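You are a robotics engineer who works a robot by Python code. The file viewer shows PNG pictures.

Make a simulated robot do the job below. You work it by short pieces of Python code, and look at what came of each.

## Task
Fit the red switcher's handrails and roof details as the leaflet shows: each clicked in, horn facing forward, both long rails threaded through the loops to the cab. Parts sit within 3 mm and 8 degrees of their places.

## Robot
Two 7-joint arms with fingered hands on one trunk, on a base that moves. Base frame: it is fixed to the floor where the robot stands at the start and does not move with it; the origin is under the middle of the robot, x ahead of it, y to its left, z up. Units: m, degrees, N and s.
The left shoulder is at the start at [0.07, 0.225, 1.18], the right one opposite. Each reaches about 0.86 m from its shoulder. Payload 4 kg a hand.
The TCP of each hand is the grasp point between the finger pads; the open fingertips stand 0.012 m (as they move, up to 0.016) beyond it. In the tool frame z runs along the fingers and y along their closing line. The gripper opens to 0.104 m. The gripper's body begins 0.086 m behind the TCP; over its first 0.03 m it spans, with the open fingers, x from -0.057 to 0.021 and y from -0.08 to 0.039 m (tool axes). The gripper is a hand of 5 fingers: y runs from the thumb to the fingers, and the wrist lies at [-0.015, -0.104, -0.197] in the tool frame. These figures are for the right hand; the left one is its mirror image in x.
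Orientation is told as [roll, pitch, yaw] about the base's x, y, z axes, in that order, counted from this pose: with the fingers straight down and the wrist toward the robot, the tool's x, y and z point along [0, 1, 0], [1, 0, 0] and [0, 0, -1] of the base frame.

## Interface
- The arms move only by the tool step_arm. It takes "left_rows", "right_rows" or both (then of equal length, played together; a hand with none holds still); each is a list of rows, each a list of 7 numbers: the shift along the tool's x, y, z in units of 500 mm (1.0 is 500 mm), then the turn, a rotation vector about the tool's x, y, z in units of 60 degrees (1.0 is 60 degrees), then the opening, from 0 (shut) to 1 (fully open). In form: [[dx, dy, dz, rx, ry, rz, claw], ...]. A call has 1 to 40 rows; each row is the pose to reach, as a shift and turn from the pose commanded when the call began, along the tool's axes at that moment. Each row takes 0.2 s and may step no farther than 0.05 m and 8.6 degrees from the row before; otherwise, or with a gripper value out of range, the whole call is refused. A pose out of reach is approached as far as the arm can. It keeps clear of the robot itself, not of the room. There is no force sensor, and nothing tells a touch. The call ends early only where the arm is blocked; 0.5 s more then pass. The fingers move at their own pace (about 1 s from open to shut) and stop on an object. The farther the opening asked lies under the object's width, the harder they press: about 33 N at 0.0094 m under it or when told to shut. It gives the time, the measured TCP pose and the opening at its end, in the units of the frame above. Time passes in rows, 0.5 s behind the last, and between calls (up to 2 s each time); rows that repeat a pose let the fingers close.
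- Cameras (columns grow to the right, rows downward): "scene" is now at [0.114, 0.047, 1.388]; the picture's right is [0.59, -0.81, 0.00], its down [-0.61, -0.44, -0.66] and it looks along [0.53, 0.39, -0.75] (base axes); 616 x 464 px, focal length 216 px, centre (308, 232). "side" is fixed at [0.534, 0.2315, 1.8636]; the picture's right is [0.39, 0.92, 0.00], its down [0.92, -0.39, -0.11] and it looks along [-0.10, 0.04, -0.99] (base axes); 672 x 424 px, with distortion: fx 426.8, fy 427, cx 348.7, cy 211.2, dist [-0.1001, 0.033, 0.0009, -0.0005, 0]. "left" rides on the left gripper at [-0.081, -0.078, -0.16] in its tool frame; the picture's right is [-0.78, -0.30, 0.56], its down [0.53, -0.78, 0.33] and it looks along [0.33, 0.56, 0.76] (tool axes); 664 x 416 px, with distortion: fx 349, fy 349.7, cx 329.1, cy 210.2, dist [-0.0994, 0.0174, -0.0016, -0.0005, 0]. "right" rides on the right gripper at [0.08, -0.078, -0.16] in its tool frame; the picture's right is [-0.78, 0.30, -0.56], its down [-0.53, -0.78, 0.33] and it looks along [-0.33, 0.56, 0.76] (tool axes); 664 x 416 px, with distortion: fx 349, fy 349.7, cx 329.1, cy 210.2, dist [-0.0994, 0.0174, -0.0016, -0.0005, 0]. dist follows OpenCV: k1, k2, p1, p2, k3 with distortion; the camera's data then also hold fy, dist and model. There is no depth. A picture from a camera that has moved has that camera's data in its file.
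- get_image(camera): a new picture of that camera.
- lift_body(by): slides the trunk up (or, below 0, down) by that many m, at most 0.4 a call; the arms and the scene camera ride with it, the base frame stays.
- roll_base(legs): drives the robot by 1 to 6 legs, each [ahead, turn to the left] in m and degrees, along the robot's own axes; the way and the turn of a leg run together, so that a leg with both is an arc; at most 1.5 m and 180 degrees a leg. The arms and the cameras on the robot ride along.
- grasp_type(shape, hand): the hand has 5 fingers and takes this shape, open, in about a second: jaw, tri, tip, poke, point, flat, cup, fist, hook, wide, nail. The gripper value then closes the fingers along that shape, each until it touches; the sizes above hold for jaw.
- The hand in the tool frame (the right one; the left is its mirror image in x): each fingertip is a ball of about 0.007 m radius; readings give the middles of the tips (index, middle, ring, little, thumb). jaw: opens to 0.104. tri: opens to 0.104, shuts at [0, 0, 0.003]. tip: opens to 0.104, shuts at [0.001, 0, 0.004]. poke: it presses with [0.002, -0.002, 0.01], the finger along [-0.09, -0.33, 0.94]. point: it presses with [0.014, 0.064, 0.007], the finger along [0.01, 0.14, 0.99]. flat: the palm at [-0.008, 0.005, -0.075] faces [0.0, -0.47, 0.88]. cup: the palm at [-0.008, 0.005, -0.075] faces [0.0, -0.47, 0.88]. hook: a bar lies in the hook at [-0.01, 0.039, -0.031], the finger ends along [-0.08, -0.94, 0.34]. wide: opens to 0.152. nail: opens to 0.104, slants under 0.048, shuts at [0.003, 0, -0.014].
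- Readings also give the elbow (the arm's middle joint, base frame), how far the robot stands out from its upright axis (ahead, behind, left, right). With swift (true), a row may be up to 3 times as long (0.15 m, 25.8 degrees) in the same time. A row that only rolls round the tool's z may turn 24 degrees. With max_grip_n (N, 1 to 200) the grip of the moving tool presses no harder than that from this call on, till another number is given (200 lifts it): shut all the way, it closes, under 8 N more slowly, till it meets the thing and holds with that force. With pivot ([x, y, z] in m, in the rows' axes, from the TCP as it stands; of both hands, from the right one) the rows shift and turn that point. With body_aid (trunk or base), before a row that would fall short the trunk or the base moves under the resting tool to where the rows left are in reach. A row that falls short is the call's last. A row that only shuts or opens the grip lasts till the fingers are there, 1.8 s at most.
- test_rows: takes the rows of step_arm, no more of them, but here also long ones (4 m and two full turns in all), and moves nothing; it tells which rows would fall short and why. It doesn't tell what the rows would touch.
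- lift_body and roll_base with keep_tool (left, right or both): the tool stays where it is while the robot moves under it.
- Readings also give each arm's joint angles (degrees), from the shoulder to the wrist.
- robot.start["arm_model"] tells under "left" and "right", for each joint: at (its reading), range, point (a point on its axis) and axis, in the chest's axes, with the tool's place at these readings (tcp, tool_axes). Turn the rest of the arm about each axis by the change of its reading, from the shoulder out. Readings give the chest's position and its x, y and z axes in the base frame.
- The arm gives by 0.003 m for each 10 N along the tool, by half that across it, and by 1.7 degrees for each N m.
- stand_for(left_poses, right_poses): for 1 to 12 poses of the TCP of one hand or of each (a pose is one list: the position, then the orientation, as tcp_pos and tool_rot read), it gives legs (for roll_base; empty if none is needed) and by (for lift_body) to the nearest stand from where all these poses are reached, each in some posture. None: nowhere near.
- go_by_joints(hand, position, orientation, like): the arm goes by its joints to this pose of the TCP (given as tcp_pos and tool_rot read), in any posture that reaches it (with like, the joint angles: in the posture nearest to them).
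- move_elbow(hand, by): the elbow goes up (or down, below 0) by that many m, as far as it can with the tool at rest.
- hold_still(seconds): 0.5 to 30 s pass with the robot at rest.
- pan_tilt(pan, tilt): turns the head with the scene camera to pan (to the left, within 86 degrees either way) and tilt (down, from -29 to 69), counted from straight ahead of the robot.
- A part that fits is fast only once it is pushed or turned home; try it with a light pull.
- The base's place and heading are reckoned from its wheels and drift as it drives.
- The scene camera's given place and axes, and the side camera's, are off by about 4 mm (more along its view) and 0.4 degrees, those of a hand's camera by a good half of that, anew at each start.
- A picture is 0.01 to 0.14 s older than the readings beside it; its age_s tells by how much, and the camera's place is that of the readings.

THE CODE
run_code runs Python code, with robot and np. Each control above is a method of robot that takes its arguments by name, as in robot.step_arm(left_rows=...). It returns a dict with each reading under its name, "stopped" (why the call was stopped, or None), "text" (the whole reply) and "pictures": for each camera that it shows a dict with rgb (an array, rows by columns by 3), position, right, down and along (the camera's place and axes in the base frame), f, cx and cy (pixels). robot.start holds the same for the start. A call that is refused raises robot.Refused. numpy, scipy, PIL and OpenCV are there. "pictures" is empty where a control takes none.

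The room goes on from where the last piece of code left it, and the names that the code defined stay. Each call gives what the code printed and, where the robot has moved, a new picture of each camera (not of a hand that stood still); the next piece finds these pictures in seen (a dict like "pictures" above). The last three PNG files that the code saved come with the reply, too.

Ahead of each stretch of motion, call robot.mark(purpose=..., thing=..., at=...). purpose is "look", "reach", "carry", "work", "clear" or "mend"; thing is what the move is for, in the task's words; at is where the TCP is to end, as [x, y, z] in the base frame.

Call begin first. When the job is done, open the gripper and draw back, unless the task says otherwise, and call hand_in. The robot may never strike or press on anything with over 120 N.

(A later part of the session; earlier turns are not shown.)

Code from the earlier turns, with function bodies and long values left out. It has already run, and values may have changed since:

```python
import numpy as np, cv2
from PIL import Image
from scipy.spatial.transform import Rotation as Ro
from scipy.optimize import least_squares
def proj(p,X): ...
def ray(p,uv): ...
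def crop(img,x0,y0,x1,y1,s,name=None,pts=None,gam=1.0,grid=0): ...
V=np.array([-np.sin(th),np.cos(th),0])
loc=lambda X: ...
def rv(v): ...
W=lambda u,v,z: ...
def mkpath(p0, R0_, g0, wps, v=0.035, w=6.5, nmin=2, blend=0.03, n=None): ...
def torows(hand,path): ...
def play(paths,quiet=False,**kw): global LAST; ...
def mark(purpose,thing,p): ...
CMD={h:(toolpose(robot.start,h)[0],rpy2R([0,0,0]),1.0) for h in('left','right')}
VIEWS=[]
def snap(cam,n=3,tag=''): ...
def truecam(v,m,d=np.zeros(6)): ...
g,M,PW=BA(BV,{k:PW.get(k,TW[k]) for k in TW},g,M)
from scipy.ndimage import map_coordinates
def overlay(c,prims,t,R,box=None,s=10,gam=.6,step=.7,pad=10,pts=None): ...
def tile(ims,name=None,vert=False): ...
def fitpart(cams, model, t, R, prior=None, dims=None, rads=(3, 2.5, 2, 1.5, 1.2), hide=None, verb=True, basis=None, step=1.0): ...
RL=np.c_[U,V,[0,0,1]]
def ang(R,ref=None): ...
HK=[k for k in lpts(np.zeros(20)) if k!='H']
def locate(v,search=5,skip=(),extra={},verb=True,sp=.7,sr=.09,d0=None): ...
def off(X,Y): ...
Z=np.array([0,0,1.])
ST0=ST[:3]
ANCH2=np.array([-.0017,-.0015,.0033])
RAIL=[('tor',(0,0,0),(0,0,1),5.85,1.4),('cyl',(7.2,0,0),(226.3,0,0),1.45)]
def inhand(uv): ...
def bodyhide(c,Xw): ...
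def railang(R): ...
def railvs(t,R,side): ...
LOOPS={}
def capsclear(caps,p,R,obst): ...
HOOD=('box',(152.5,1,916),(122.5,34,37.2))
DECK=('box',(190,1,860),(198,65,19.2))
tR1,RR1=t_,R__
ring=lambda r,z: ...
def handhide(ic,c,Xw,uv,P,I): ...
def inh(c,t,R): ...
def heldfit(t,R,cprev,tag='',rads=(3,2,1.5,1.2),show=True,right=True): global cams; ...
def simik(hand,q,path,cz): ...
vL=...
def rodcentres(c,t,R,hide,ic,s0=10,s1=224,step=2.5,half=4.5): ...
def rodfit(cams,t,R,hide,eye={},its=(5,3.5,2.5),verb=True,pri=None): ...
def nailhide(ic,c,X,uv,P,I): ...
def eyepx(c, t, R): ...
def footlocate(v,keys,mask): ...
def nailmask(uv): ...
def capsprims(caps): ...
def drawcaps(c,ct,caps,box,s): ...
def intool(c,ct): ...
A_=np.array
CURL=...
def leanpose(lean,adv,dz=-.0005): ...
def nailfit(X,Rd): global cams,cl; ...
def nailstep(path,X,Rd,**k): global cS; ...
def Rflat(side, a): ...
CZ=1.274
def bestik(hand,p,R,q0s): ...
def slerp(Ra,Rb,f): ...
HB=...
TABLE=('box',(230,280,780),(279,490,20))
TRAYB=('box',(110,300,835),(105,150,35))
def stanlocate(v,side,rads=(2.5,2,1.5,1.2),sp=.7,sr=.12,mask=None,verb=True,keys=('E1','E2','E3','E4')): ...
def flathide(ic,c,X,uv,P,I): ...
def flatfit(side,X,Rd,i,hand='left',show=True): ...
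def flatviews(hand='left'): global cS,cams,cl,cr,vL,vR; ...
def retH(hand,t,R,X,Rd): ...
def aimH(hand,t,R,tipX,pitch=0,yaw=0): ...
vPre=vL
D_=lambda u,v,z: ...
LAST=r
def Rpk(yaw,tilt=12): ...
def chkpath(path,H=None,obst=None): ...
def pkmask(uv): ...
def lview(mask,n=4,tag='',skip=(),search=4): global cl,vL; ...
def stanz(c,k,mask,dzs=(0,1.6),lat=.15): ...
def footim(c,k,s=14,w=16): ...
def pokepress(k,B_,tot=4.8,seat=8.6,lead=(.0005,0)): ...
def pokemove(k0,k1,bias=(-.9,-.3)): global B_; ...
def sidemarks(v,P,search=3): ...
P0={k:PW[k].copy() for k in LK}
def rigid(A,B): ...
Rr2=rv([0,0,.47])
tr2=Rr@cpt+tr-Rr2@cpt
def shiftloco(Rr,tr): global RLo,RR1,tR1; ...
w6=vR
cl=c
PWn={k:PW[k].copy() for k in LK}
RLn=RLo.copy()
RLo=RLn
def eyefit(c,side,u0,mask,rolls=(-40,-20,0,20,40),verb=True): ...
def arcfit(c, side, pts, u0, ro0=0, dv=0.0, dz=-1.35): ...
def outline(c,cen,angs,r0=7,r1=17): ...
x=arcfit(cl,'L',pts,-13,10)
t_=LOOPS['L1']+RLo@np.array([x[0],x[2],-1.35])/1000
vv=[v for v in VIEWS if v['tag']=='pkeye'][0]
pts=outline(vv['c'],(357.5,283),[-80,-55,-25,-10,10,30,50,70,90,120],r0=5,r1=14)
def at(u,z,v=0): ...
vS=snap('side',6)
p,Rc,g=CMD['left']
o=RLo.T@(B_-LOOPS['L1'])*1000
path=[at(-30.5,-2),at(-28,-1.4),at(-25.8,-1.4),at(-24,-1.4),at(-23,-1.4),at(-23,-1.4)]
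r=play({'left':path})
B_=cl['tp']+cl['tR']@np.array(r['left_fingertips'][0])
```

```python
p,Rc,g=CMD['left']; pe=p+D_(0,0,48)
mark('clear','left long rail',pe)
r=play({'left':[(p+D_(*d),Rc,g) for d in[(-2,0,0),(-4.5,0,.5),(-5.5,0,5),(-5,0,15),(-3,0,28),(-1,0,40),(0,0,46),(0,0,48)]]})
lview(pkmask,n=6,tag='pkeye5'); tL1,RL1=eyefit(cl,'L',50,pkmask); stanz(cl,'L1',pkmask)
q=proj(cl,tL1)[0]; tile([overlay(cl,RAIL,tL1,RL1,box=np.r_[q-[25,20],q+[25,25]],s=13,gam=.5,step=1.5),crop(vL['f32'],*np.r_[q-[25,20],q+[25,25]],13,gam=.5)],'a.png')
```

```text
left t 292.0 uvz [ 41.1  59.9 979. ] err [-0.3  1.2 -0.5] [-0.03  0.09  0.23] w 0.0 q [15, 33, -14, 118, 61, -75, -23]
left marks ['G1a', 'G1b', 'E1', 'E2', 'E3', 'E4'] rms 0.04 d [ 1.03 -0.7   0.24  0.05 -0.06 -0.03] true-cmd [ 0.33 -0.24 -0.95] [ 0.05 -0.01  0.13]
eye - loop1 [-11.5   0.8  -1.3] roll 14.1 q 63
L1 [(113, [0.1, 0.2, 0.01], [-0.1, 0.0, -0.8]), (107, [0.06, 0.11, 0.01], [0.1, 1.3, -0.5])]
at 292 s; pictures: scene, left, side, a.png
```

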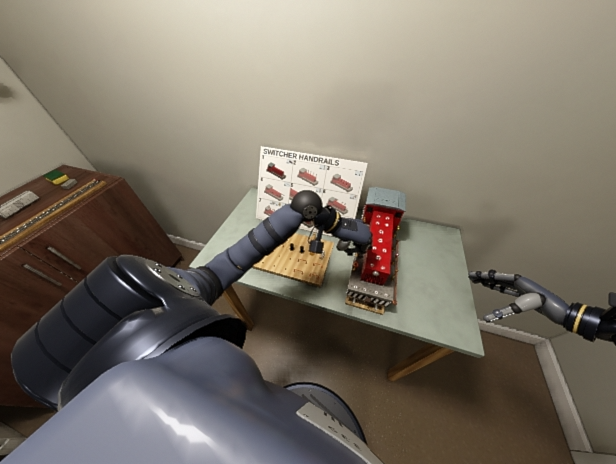

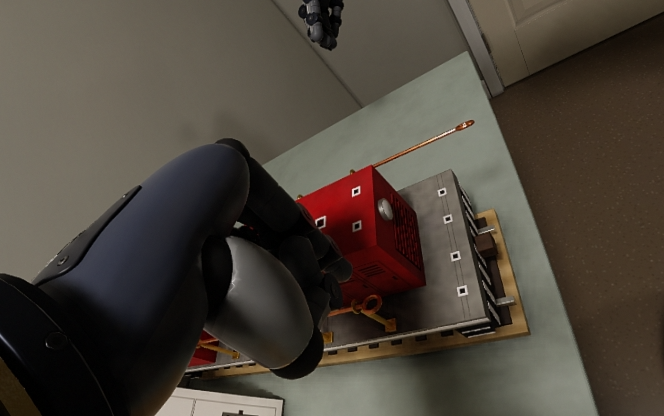

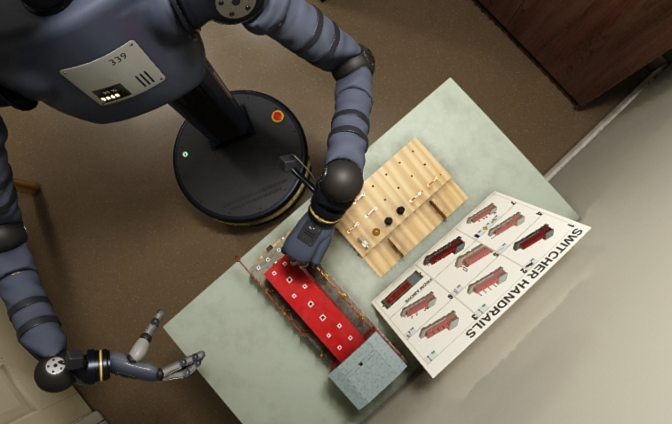

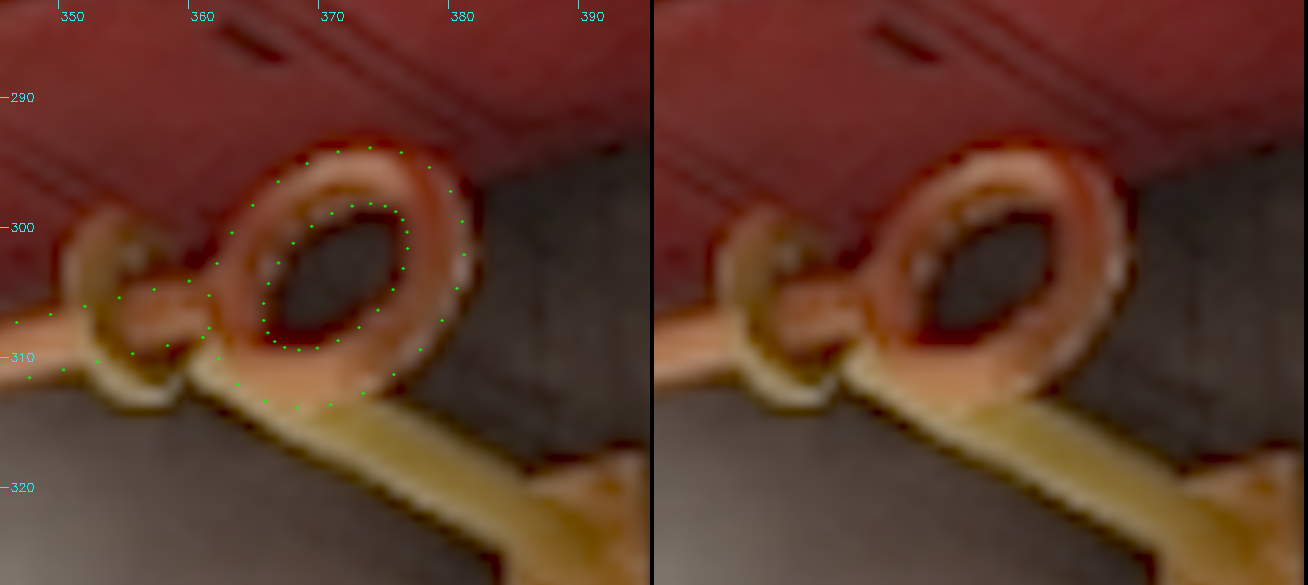

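```python
LOOPn={k:LOOPS[k].copy() for k in LOOPS}
def oldmap(on):
    global RLo
    if on:
        PW.update(P0); RLo=Rr2.T@RLn
        for k in LOOPS: LOOPS[k]=Rr2.T@(LOOPn[k]-tr2)
    else:
        PW.update(PWn); RLo=RLn; LOOPS.update({k:LOOPn[k].copy() for k in LOOPn})
oldmap(True); ims=[]
for v in [vPre]+[v for v in VIEWS if v['tag'] in('Lpress','Lpull')]:
    c=locate(v,search=4,skip=['E1','E2','E3','E4'],verb=False); cams=[c]
    d=rodcentres(c,LOOPS['L1']-RLo[:,0]*.012,RLo,flathide,0,half=4.5); xs=np.array([a[0] for a in d])
    o=np.array([(a[1]-proj(c,LOOPS['L1']+RLo[:,0]*(a[0]-.012))[0])@a[2]/a[3]*1.45 for a in d]); k=np.polyfit(xs*1000-12,o,1)
    lo=[]
    for i in(1,2,3,4):
        t,R,_=fitpart([c],[ST0[2]],PW['L%d'%i]+Z*.00235,RLo,rads=(2,1.5,1.2),verb=False,step=.5,hide=lambda ic,c,X,uv,P,I:inhand(uv),prior=lambda a,b:np.r_[(a-PW['L%d'%i])@V*1000/.05,ang(b,RLo)/.1]); lo.append(off(t,PW['L%d'%i]+Z*.00235)[2])
    print(v['tag'],'rod across the view, mm, at loops 1..4',np.polyval(k,[0,60,120,180]).round(2),'loops dz',lo)
    ims.append(tile([crop(v['f32'],*np.r_[proj(c,LOOPS['L%d'%i])[0]-[14,11],proj(c,LOOPS['L%d'%i])[0]+[14,11]],12,gam=.55,pts=proj(c,LOOPS['L%d'%i])) for i in(1,2,3,4)]))
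oldmap(False); tile(ims,'a.png',vert=True)
```

```text
rod across the view, mm, at loops 1..4 [ 0.98  0.46 -0.05 -0.57] loops dz [np.float64(-0.1), np.float64(-0.09), np.float64(-0.46), np.float64(-0.35)]
Lpress rod across the view, mm, at loops 1..4 [0.47 0.47 0.47 0.47] loops dz [np.float64(-0.2), np.float64(-0.19), np.float64(-0.62), np.float64(-0.5)]
Lpull rod across the view, mm, at loops 1..4 [0.69 0.64 0.59 0.54] loops dz [np.float64(-0.23), np.float64(-0.49), np.float64(-0.44), np.float64(-0.53)]
at 292 s; pictures: a.png
```

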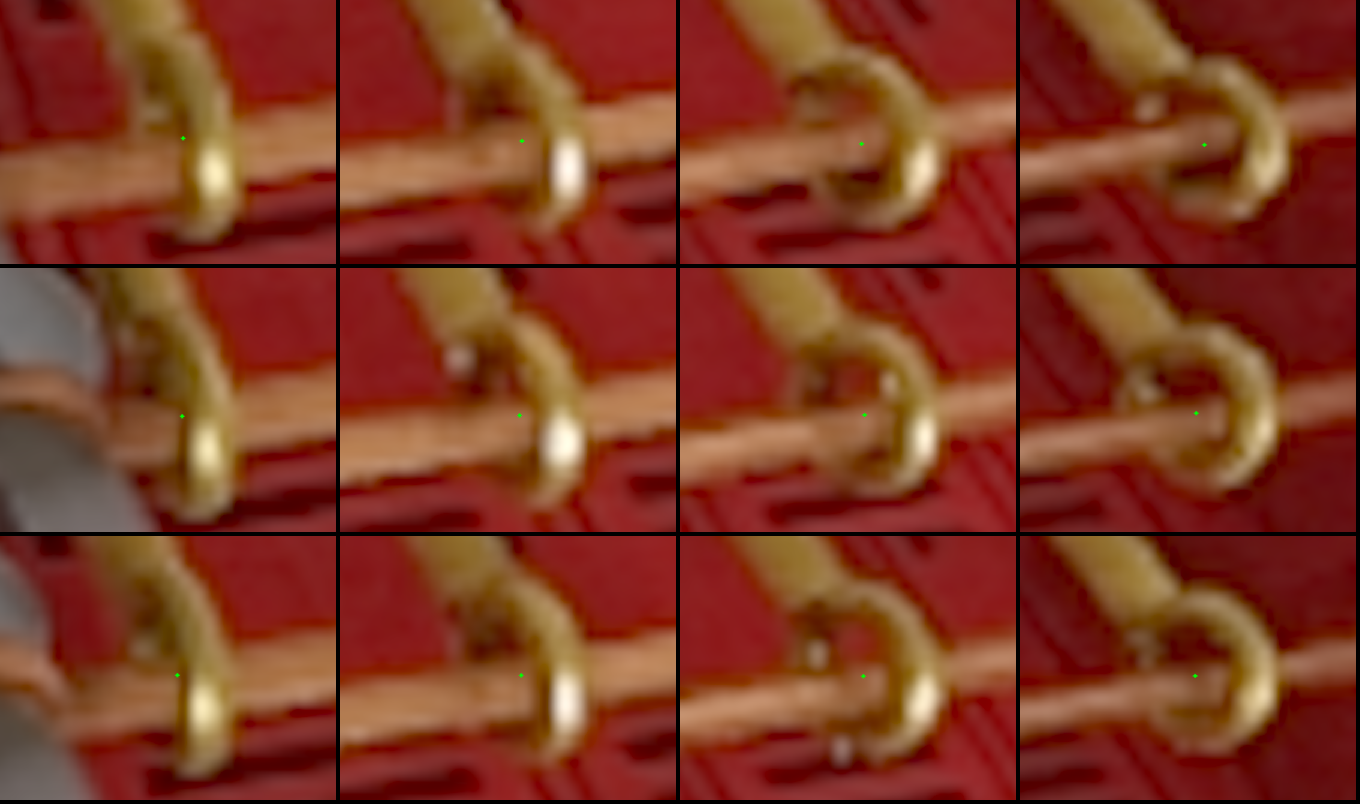

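```python
def mirror(H): return [(A*[-1,1,1],B*[-1,1,1],r) for A,B,r in H]
HT=CURL+[(A_([-2,16,4.]),A_([-3,26,-20.]),8),(A_([-3,26,-20.]),A_([-14,33,-82.]),10),(A_([0,-18,3.]),A_([0,-26,-15.]),9),(A_([0,-26,-15.]),A_([5,-35,-70.]),17)]+HB[-3:]
def chk2(hand,path,H,obst):
    sim=simik(hand,LAST[hand+'_joint angles'],path,CZ); Q=np.array([q for q,_ in sim])
    print(hand,len(path),'q min',Q.min(0).round(0),'max',Q.max(0).round(0),'end',Q[-1].round(0),'elbow',sim[-1][1].round(2),'lowest elbow',min(e[2] for _,e in sim).round(2))
    print('  min clear',np.min([capsclear(H,a,b,obst) for a,b,_ in path],0).round(0))
    tx=robot.test_rows(**{hand+'_rows':torows(hand,path[:40])})['text'].split('\n')[0]; print('  ',tx[:250]); return tx.startswith('every')
RODR=('cyl',(-44,-61,926),(190,-58,929),7); RODL=('cyl',(43,58,927),(277,60,927),7)
Dl=RLo@RL.T
RfL=Dl@Rflat('L',32); RfR=Dl@Rflat('R',35); AN={'left':ANCH2,'right':ANCH2*[-1,1,1]}
EYEL=LOOPS['L1']+RLo@np.array([-11.5,.4,-1.2])/1000
vR=snap('right',6); cr=locate(vR,d0=w6['d']); w6=vR
tR1,RR1,_=fitpart([cr,cl],RAIL,tR1,RR1,hide=lambda ic,c,X,uv,P,I:bodyhide(c,X)|(pkmask(uv) if ic==1 else False),rads=(2.5,2,1.5,1.2),step=1.5); print((loc(tR1)*1000).round(1),railang(RR1).round(1)); railvs(tR1,RR1,'R')
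p,Rc,g=CMD['left']; PpL=EYEL-RfL@AN['left']-RfL[:,2]*.026
pathL=mkpath(p,Rc,1.,[(W(25,105,985),slerp(Rc,RfL,.35),.4),(W(0,110,935),slerp(Rc,RfL,.88),.2),(PpL,RfL,.2)],v=.04,w=8,blend=.06)
chk2('left',pathL,HT,[HOOD,DECK,TRAYB,RODL,RODR])
p,Rc,g=CMD['right']; PpR=tR1-RfR@AN['right']-RfR[:,2]*.03; print('right turn',np.degrees(Ro.from_matrix(RfR@Rc.T).magnitude()))
pathR=mkpath(p,Rc,1.,[(W(-60,-135,945),slerp(Rc,RfR,.8),.22),(PpR,RfR,.22)],v=.04,w=8,blend=.06,n=len(pathL))
chk2('right',pathR,mirror(HT),[HOOD,DECK,TABLE,RODR])
```

```text
right marks ['G1a', 'G1b', 'G2a', 'G2b', 'G3a', 'G3b', 'G4a', 'G4b', 'E1', 'E2', 'E3', 'E4', 'B', 'S1', 'S2'] rms 0.06 d [-0.36  0.2  -0.6  -0.   -0.05  0.05] true-cmd [ 0.1  -0.54  0.13] [-0.09 -0.05 -0.03]
fit n [240, 129] rms 0.58 moved [-0.49  0.62 -0.08 -1.22 -0.65 -0.48] sd [0.07 0.05 0.05 0.79 0.27 0.04] []
[-36.1 -60.9 925.3] [34.6 -1.2 -0. ]
  loop 1 rod-loop v,z [-0.28 -1.18] tip to go -128.4;  loop 2 rod-loop v,z [-0.3   0.12] tip to go -68.3;  loop 3 rod-loop v,z [-0.32  1.43] tip to go -8.2;  loop 4 rod-loop v,z [-0.33  2.73] tip to go 51.8;
left 27 q min [  13.   33.  -66.  118.  -15.  -79. -109.] max [ 19.  54. -14. 139.  61. -62. -24.] end [  17.   51.  -66.  129.  -15.  -62. -109.] elbow [0.14 0.47 1.06] lowest elbow 1.01
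  min clear [ 19.  13.  43.   7. 100.]
   every row is in reach
right turn 119.10970855293708
right 27 q min [ -13.   12.  -21.   85. -146.   52. -169.] max [ 29.  36. -16. 124. -89.  69. -34.] end [ -13.   12.  -19.  124. -146.   62.  -34.] elbow [ 0.01 -0.29  0.95] lowest elbow 0.95
  min clear [92. 53. 92.  9.]
   every row is in reach
at 292 s; pictures: scene, side
```

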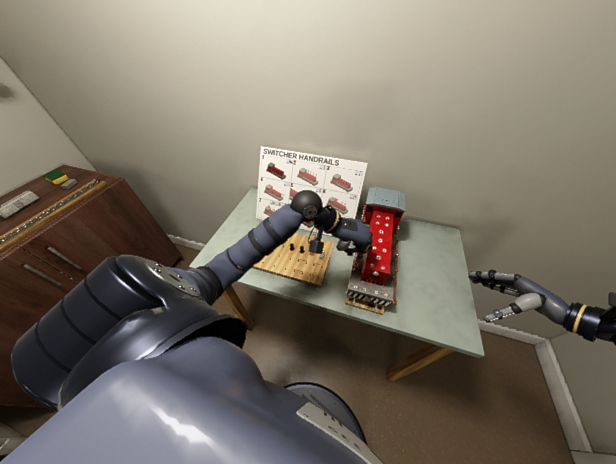

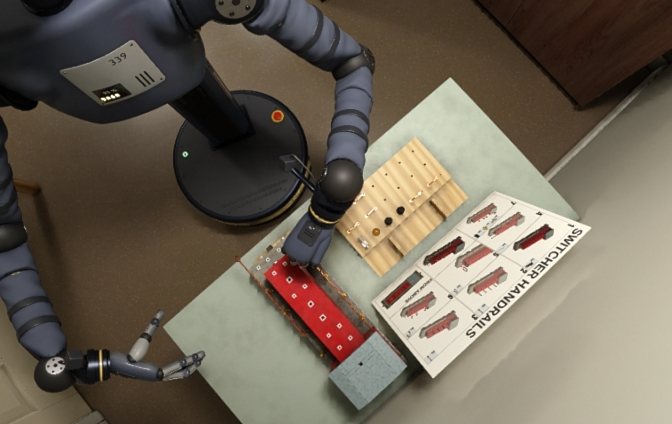

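```python
import os
d='/workdir/runs/start0/'
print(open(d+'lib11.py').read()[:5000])
print('----')
for h,P in(('left',pathL),('right',pathR)):
    print(h,(loc(CMD[h][0])*1000).round(1),CMD[h][2])
    for p,R,g_ in P[::3]+[P[-1]]: print('  ',(loc(p)*1000).round(1),(RL.T@R[:,2]).round(2),(RL.T@R[:,1]).round(2),round(g_,2))
print('AN',AN,'EYEL',loc(EYEL)*1000,'tR1',loc(tR1)*1000,'PpL',loc(PpL)*1000,'PpR',loc(PpR)*1000)
print(RAIL)
ims=[robot.get_image(camera=c) for c in('scene','side','left','right')]
ims=[i['pictures'][c]['rgb'] for i,c in zip(ims,('scene','side','left','right'))]
Image.fromarray(ims[0]).resize((924,696)).save('a.png'); Image.fromarray(ims[1]).resize((1344,848)).save('b.png'); Image.fromarray(np.hstack(ims[2:])).save('c.png')
```

```text
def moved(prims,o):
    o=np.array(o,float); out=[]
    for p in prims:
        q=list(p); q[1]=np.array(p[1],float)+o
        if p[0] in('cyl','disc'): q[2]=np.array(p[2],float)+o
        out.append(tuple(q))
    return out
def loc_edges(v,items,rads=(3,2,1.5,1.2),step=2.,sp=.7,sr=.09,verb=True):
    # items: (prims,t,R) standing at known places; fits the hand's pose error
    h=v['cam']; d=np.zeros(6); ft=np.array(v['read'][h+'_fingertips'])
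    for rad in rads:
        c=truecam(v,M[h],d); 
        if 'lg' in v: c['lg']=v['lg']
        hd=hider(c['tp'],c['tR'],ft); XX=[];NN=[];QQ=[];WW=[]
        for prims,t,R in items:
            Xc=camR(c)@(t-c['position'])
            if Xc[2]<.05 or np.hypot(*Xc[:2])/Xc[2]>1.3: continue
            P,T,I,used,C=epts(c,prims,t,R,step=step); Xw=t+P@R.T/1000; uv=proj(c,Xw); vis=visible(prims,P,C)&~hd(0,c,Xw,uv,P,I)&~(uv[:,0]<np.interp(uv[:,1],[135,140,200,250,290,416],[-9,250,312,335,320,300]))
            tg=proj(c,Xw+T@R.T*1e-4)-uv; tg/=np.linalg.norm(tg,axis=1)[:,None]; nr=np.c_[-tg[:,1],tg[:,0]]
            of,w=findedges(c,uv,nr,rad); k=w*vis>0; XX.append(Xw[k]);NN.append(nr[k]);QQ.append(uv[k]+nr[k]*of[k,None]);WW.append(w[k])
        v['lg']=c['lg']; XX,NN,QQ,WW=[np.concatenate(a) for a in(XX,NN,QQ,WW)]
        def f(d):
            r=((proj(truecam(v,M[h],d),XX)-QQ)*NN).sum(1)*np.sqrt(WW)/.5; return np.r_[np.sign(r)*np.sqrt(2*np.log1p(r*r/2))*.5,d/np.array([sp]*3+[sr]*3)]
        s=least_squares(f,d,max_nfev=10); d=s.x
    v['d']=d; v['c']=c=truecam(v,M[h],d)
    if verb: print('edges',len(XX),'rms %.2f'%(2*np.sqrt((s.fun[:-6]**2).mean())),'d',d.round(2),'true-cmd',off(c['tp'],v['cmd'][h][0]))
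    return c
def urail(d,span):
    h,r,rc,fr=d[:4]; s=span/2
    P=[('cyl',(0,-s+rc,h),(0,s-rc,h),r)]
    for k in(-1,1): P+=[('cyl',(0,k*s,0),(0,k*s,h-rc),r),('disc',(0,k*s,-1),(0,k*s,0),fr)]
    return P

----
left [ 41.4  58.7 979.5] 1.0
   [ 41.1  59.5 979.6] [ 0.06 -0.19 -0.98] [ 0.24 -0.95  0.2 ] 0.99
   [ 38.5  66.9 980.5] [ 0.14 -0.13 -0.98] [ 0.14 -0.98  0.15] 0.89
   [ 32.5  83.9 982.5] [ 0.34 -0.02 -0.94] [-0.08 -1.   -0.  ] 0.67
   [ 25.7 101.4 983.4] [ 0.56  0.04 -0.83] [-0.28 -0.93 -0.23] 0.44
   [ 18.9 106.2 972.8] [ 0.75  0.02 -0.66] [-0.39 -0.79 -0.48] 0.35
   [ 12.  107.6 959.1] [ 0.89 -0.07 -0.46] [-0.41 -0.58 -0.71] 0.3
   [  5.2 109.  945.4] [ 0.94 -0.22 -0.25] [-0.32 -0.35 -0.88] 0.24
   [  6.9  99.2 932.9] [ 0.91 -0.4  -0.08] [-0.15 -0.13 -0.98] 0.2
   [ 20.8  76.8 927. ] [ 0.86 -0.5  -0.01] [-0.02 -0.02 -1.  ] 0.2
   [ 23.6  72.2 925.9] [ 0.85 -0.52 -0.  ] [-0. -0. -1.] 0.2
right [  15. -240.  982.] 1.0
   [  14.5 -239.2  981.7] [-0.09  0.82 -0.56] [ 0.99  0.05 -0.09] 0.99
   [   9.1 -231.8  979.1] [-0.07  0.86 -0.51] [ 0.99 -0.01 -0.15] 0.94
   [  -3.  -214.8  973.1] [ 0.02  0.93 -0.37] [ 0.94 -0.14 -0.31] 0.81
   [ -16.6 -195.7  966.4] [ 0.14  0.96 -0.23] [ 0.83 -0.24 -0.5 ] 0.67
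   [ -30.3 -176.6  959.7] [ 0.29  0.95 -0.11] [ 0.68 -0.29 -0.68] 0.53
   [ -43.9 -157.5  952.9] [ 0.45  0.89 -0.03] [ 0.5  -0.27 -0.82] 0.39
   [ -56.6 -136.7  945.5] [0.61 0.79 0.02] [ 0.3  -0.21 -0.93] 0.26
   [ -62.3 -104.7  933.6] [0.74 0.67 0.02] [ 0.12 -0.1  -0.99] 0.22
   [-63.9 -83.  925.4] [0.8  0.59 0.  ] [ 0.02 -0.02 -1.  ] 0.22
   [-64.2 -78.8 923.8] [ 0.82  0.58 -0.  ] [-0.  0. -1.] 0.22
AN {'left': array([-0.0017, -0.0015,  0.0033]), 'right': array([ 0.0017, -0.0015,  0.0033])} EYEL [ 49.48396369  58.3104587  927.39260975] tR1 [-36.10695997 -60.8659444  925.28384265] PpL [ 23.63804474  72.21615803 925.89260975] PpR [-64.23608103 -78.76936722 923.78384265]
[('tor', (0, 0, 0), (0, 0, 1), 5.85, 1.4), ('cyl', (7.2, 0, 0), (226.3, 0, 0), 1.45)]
at 292 s; pictures: a.png, b.png, c.png
```

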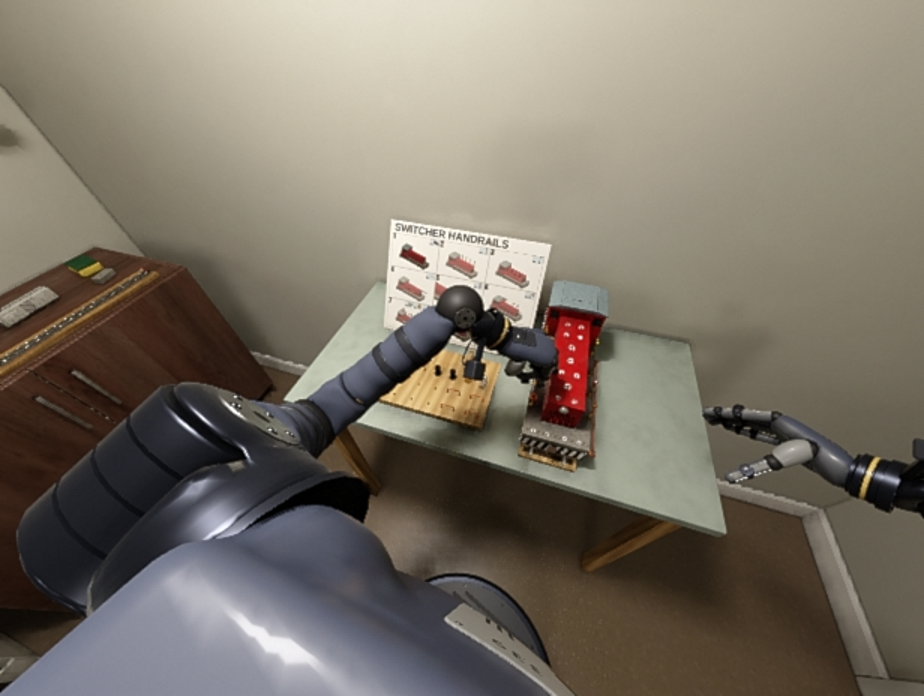

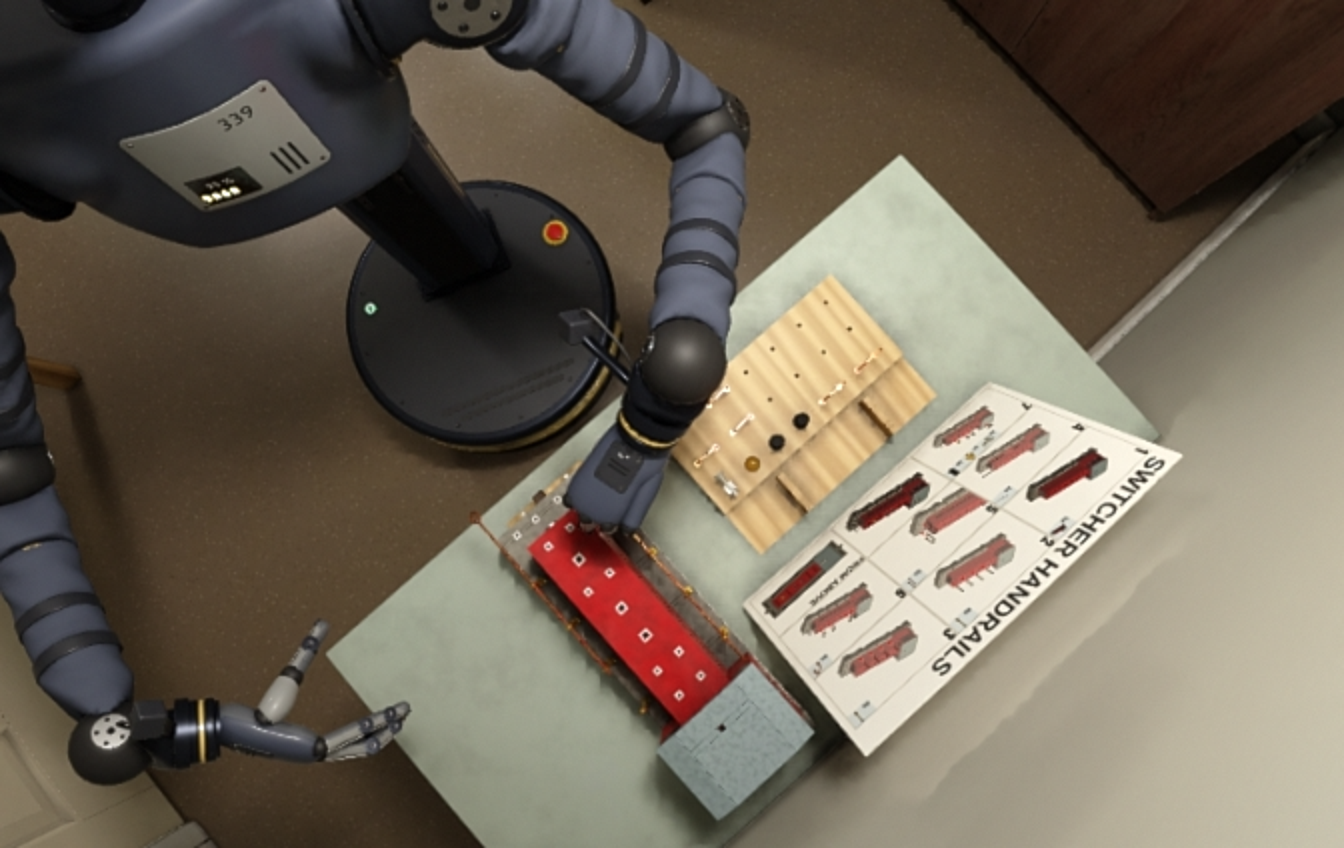

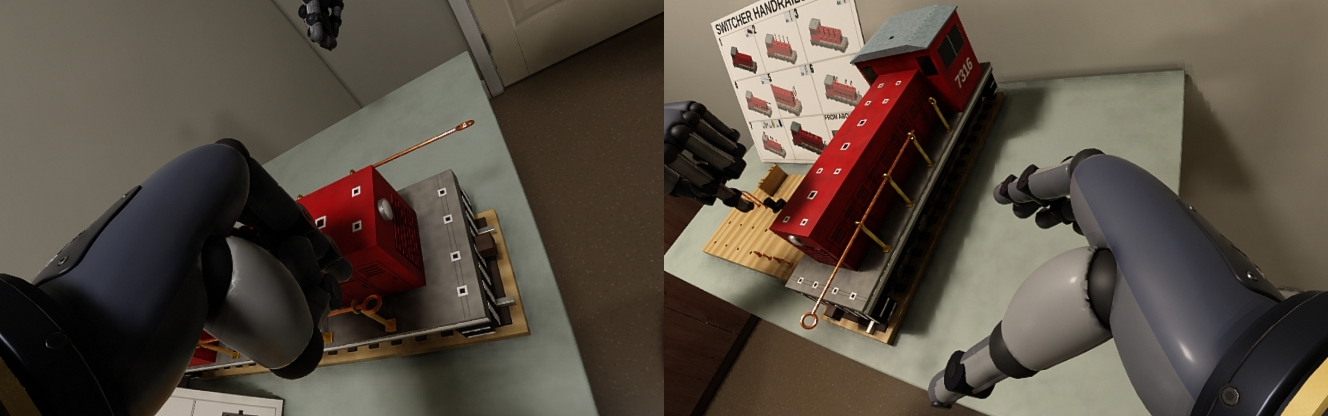

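```python
mark('reach','eyes of both long rails',PpL)
for h in('left','right'):
    LAST=robot.grasp_type(shape='tip',hand=h); CMD[h]=(CMD[h][0],CMD[h][1],1.)
r=play({'left':pathL,'right':pathR})
for h in('left','right'): print((np.array(r[h+'_fingertips'])*1000).round(1).tolist())
```

```text
left t 300.1 uvz [ 24.5  73.7 926.4] err [0.8 1.4 0.5] [-0.07  0.07  0.25] w 0.0203 q [17, 51, -67, 130, -15, -62, -108]
right t 300.1 uvz [-64.  -79.6 924.7] err [ 0.2 -0.9  0.9] [-0.24  0.18 -0.05] w 0.0215 q [-13, 13, -20, 124, -146, 61, -32]
[[0.2, 17.7, 3.8], [8.1, -3.9, -46.3], [24.3, -7.1, -55.4], [36.0, -7.7, -60.5], [0.2, -18.0, 2.7]]
[[-0.7, 19.6, 4.0], [-8.8, -4.2, -46.9], [-24.6, -6.9, -55.2], [-36.8, -8.4, -62.0], [0.1, -19.1, 3.1]]
at 300 s; pictures: scene, right, left, side
```

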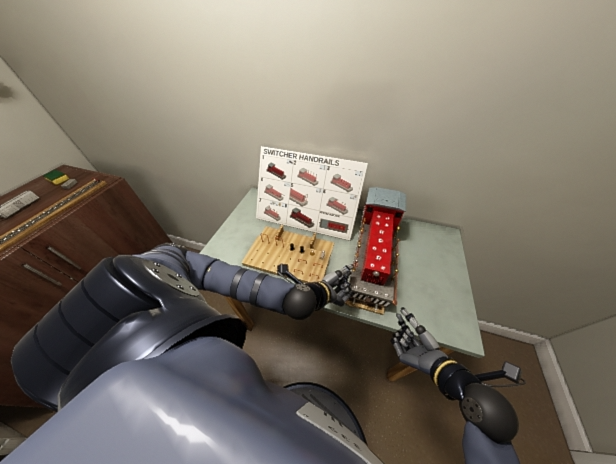

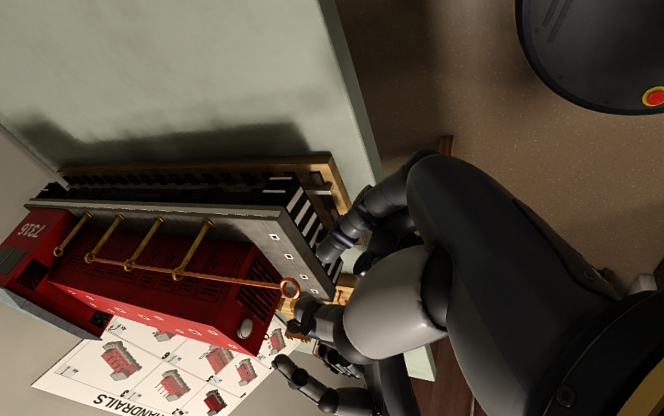

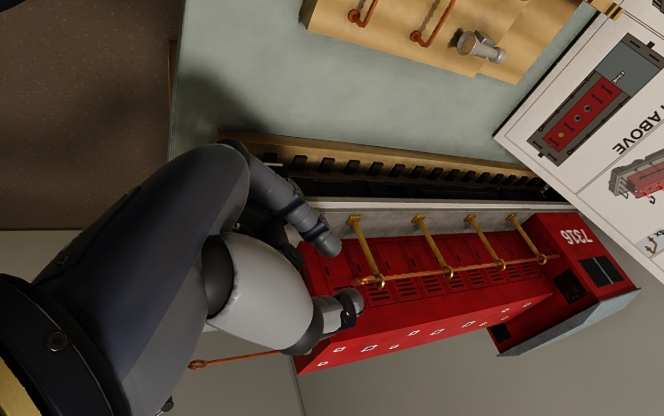

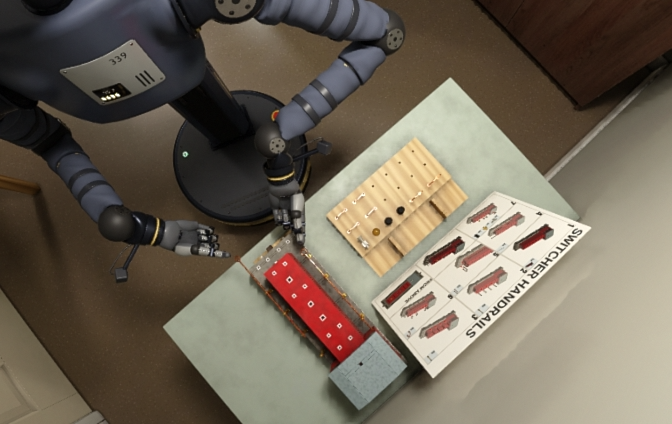

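```python
vL=snap('left',6,'pre2L'); vR=snap('right',6,'pre2R'); vS=snap('side',6); cS=truecam(vS,M['side'])
MLm=cv2.fillPoly(np.zeros((416,664),np.uint8),[np.array([(0,270),(30,280),(150,170),(215,137),(245,137),(300,185),(345,240),(340,260),(300,245),(315,292),(365,285),(368,315),(310,358),(280,358),(203,330),(175,416),(0,416)],np.int32)],1)>0
def mkmask(Mk):
    def f(uv):
        q=np.round(uv).astype(int); ok=(q[:,0]>=0)&(q[:,0]<664)&(q[:,1]>=0)&(q[:,1]<416); o=np.ones(len(q),bool); o[ok]=Mk[q[ok,1],q[ok,0]]; return o
    return f
mL=mkmask(MLm)
MRm=MLm[:,::-1].copy(); mR=mkmask(MRm)
cl=stanlocate(vL,'L',mask=mL,keys=()); cr=stanlocate(vR,'R',mask=mR)
cr2=locate(vR,skip=[k for k in HK if k[0]!='E'],search=3)
import inspect
tile([crop(vL['f32'],320,195,600,345,3.6,gam=.7,pts=proj(cl,[LOOPS['L%d'%i] for i in(1,2,3,4)]+[EYEL]))],'a.png')
tile([crop(vR['f32'],30,195,370,345,3.2,gam=.7,pts=proj(cr,[LOOPS['R%d'%i] for i in(1,2,3,4)]+[tR1]))],'b.png')
```

```text
stanchion edges 443 [] d [-0.17  1.18 -0.15  0.09 -0.13 -0.07] true-cmd [1.15 2.66 0.34]
stanchion edges 627 ['E2', 'E3', 'E4'] d [ 0.42  0.36 -0.4   0.   -0.09 -0.08] true-cmd [ 0.43 -0.46 -0.16]
right marks ['E1', 'E2', 'E3', 'E4'] rms 0.07 d [ 0.55  0.17 -0.31 -0.02 -0.01 -0.06] true-cmd [ 0.49 -0.68 -0.08] [-0.25  0.16 -0.06]
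at 300 s; pictures: a.png, b.png
```

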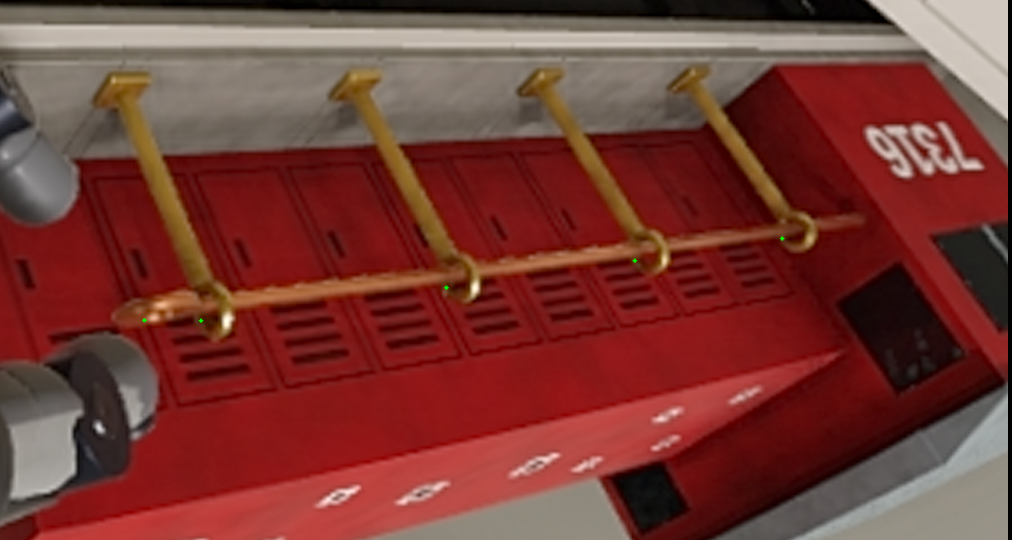

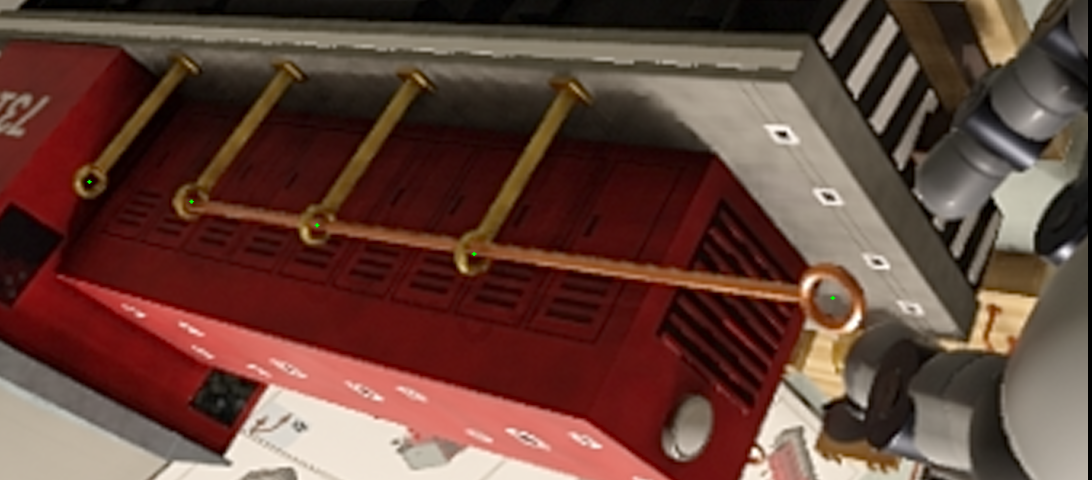

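```python
o=sidemarks(vS,{k:PW[k] for k in HK}); print({k:off(o[k],PW[k])[:2].tolist() for k in o})
cl=stanlocate(vL,'L',mask=mL,keys=(),rads=(6,5,4,3,2,1.5,1.2),sp=1.2,sr=.2)
c0=truecam(vL,M['left'])
ims=[overlay(cl,ST0,PW['L%d'%i]+Z*.00235,RLo,s=7,pad=8,step=1.5) for i in(1,2,3,4)]
tile(ims,'a.png')
tile([crop(vL['f32'],320,195,600,345,3.6,gam=.7,pts=proj(c0,[LOOPS['L%d'%i] for i in(1,2,3,4)]+[PW['L%d'%i] for i in(1,2,3,4)]+[PW[k] for k in HK if k[0] in 'GBS']))],'b.png')
```

```text
{'G1a': [0.39, -0.03], 'G1b': [-0.01, -0.28], 'G2a': [-0.06, 0.13], 'G2b': [0.01, 0.0], 'G3a': [0.09, -0.1], 'G3b': [-0.09, -0.18], 'G4a': [-0.09, 0.21], 'G4b': [0.14, 0.04], 'E2': [-0.03, -0.19], 'E3': [0.28, 0.1], 'E4': [-0.14, 0.02], 'B': [0.08, -0.03], 'S1': [-0.05, 0.09], 'S2': [0.06, 0.14]}
stanchion edges 641 [] d [ 0.95 -2.76 -0.27  0.12 -0.06 -0.08] true-cmd [ 0.93 -1.44  0.23]
at 300 s; pictures: a.png, b.png
```

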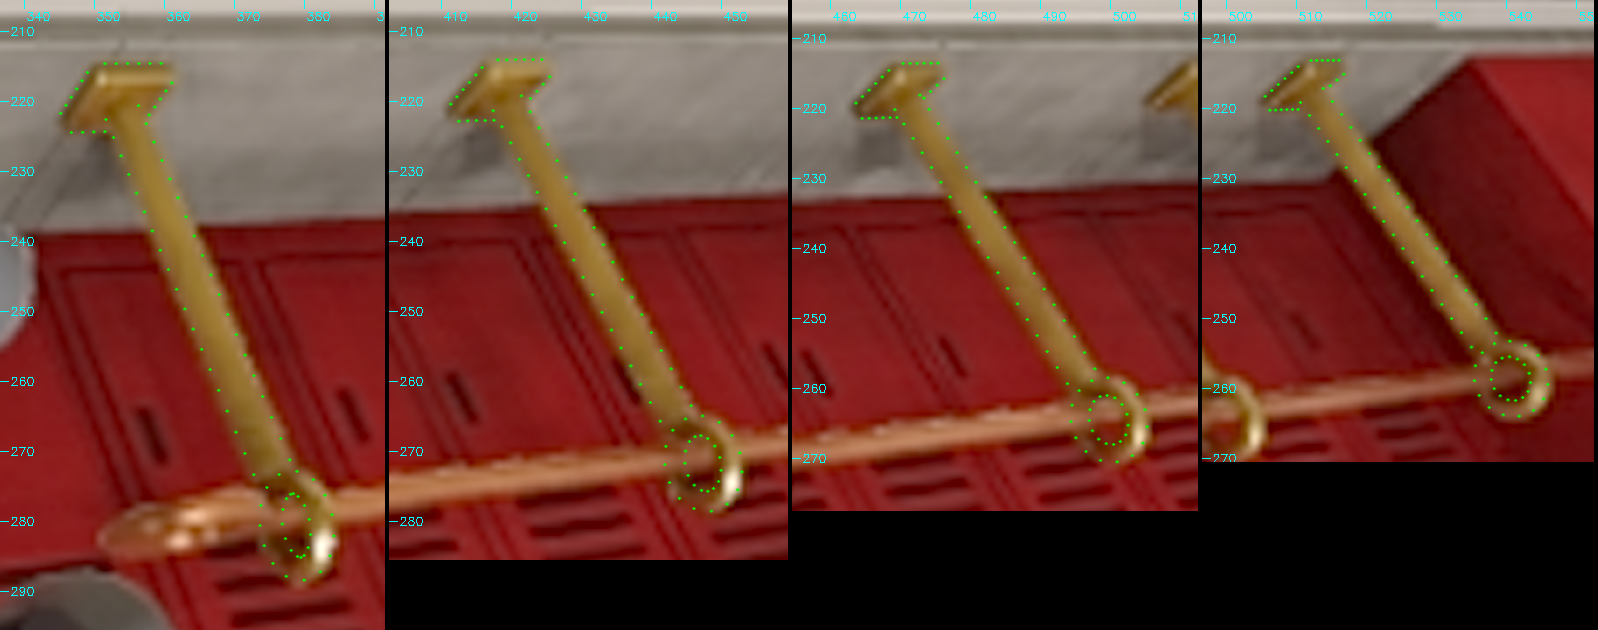

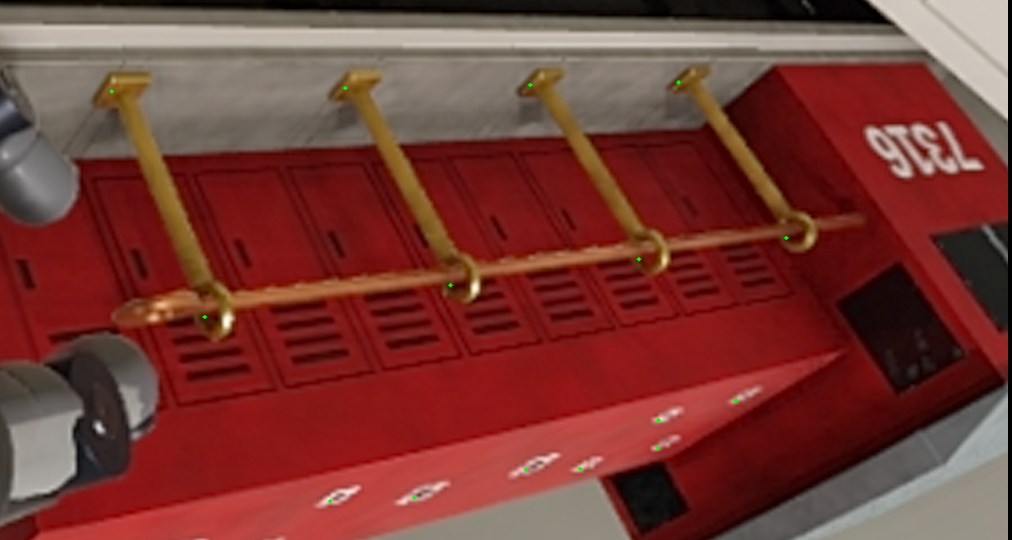

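```python
teL,ReL=eyefit(cl,'L',49.7,mL,rolls=(0,15,30))
cams=[cr,cS]
def h2(ic,c,X,uv,P,I):
    m=bodyhide(c,X)
    for k in LOOPS: m|=np.linalg.norm(X-LOOPS[k],axis=1)<(.008 if ic<1 else .013)
    return m|(mR(uv) if ic==0 else False)
t2,R2,_=fitpart([cr,cS],RAIL,tR1,RR1,hide=h2,rads=(2.5,2,1.5,1.2),step=1.5,prior=lambda a,b:np.r_[railang(b)[1:]/2])
print('right eye',(loc(t2)*1000).round(1),railang(R2).round(1)); railvs(t2,R2,'R')
ftL=np.array(LAST['left_fingertips']); ftR=np.array(LAST['right_fingertips'])
print('left eye in tool',(cl['tR'].T@(teL-cl['tp'])*1000).round(1),'right eye in tool',(cr['tR'].T@(t2-cr['tp'])*1000).round(1))
tile([overlay(cl,RAIL,teL,ReL,box=(325,235,400,315),s=7,step=1.5,pts=proj(cl,cl['tp']+ftL[[0,4]]@cl['tR'].T)),overlay(cr,RAIL,t2,R2,box=(260,235,345,335),s=6,step=1.5,pts=proj(cr,cr['tp']+ftR[[0,4]]@cr['tR'].T))],'a.png')
```

```text
eye - loop1 [-11.8   0.1  -1.4] roll 13.4 q 65
fit n [195, 144] rms 0.79 moved [ 0.25 -0.24  0.18 -0.05  0.01 -0.09] sd [0.09 0.16 0.07 1.1  0.38 0.08] []
right eye [-35.9 -61.2 925.5] [34.6 -1.2 -0.1]
  loop 1 rod-loop v,z [-0.74 -1.05] tip to go -128.5;  loop 2 rod-loop v,z [-0.85  0.23] tip to go -68.5;  loop 3 rod-loop v,z [-0.96  1.51] tip to go -8.4;  loop 4 rod-loop v,z [-1.07  2.79] tip to go 51.7;
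left eye in tool [-2.  -1.1 27.7] right eye in tool [ 1.4 -2.  33.2]
at 300 s; pictures: a.png
```

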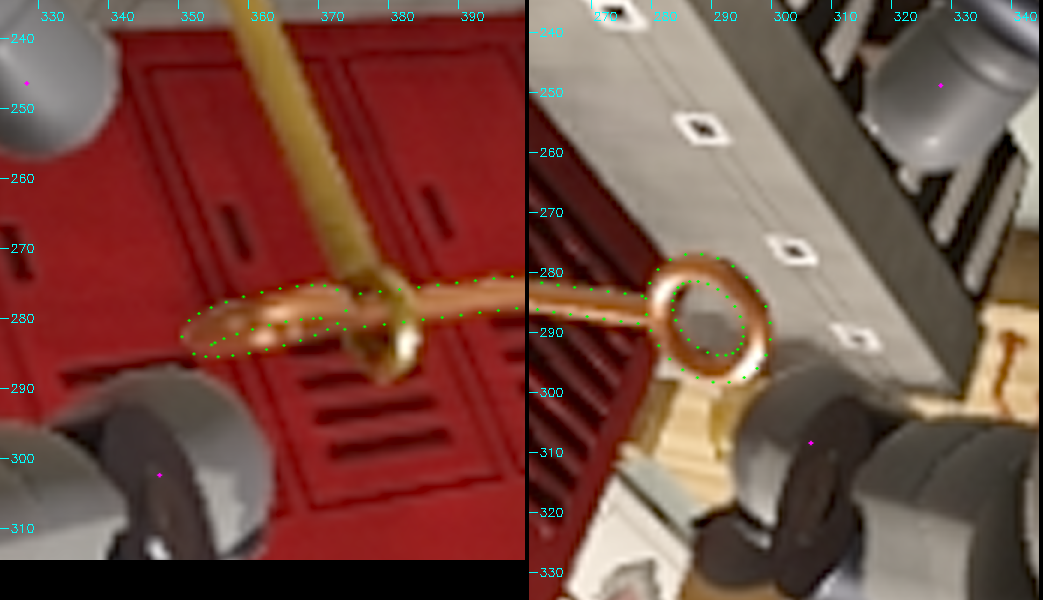

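```python
pL,RL_,_=CMD['left']; eL=teL+Z*.0007-(cl['tp']+cl['tR']@AN['left']); pL1=pL+eL
pR,RR_,_=CMD['right']; eR=t2+Z*.0005-(cr['tp']+cr['tR']@AN['right']); pR1=pR+eR
print(RL.T@eL*1000,RL.T@eR*1000)
mark('reach','eyes of both long rails',pL1)
r=play({'left':mkpath(*CMD['left'],[(pL1,RL_,.13)],n=5),'right':mkpath(*CMD['right'],[(pR1,RR_,.17)],n=5)})
def Lview(n=5,tag='',rads=(5,4,3,2,1.5,1.2)):
    global vL,cl
    vL=snap('left',n,tag); cl=stanlocate(vL,'L',mask=mL2,keys=(),rads=rads,sp=1.2,sr=.2); return cl
MLm2=cv2.fillPoly(np.zeros((416,664),np.uint8),[np.array([(0,270),(30,280),(150,170),(215,137),(245,137),(300,185),(350,245),(362,275),(365,310),(310,358),(280,358),(203,330),(175,416),(0,416)],np.int32)],1)>0
mL2=mkmask(MLm2); mR2=mkmask(MLm2[:,::-1].copy())
Lview(tag='overL')
vR=snap('right',5,'overR'); cr=stanlocate(vR,'R',mask=mR2,rads=(5,4,3,2,1.5,1.2),sp=1.2,sr=.2)
ftL=np.array(LAST['left_fingertips']); ftR=np.array(LAST['right_fingertips'])
print('left eye in tool',(cl['tR'].T@(teL-cl['tp'])*1000).round(1),'right eye in tool',(cr['tR'].T@(t2-cr['tp'])*1000).round(1)); print((ftL[[0,4]]*1000).round(1).tolist(),(ftR[[0,4]]*1000).round(1).tolist())
tile([overlay(cl,RAIL,teL,ReL,box=(305,225,400,315),s=6,step=2.5,pts=proj(cl,cl['tp']+ftL[[0,4]]@cl['tR'].T)),overlay(cr,RAIL,t2,R2,box=(270,225,365,315),s=6,step=2.5,pts=proj(cr,cr['tp']+ftR[[0,4]]@cr['tR'].T))],'a.png')
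```

```text
[ 20.93791468 -12.52157222   0.30023512] [24.18555004 17.5324483   0.84452764]
left t 301.5 uvz [ 45.2  60.1 926.4] err [0.6 0.4 0.2] [-0.13  0.15  0.25] w 0.0151 q [20, 49, -66, 126, -11, -62, -110]
right t 301.5 uvz [-40.3 -61.  925.2] err [-0.3  0.3  0.6] [-0.16  0.12  0.05] w 0.0174 q [-8, 13, -25, 121, -149, 61, -27]
stanchion edges 593 [] d [ 1.17 -2.12  0.26  0.14 -0.03 -0.06] true-cmd [ 0.81 -1.5   0.35]
stanchion edges 637 ['E3', 'E4'] d [ 0.07 -0.16 -0.94 -0.   -0.09 -0.16] true-cmd [ 0.16 -0.33 -0.44]
left eye in tool [-1.8 -0.7  3.4] right eye in tool [ 2.  -1.3  3.4]
[[-0.7, 13.1, 3.9], [-0.4, -15.9, 2.7]] [[-0.4, 16.8, 4.0], [-0.1, -17.2, 3.1]]
at 301 s; pictures: scene, right, left, side, a.png
```

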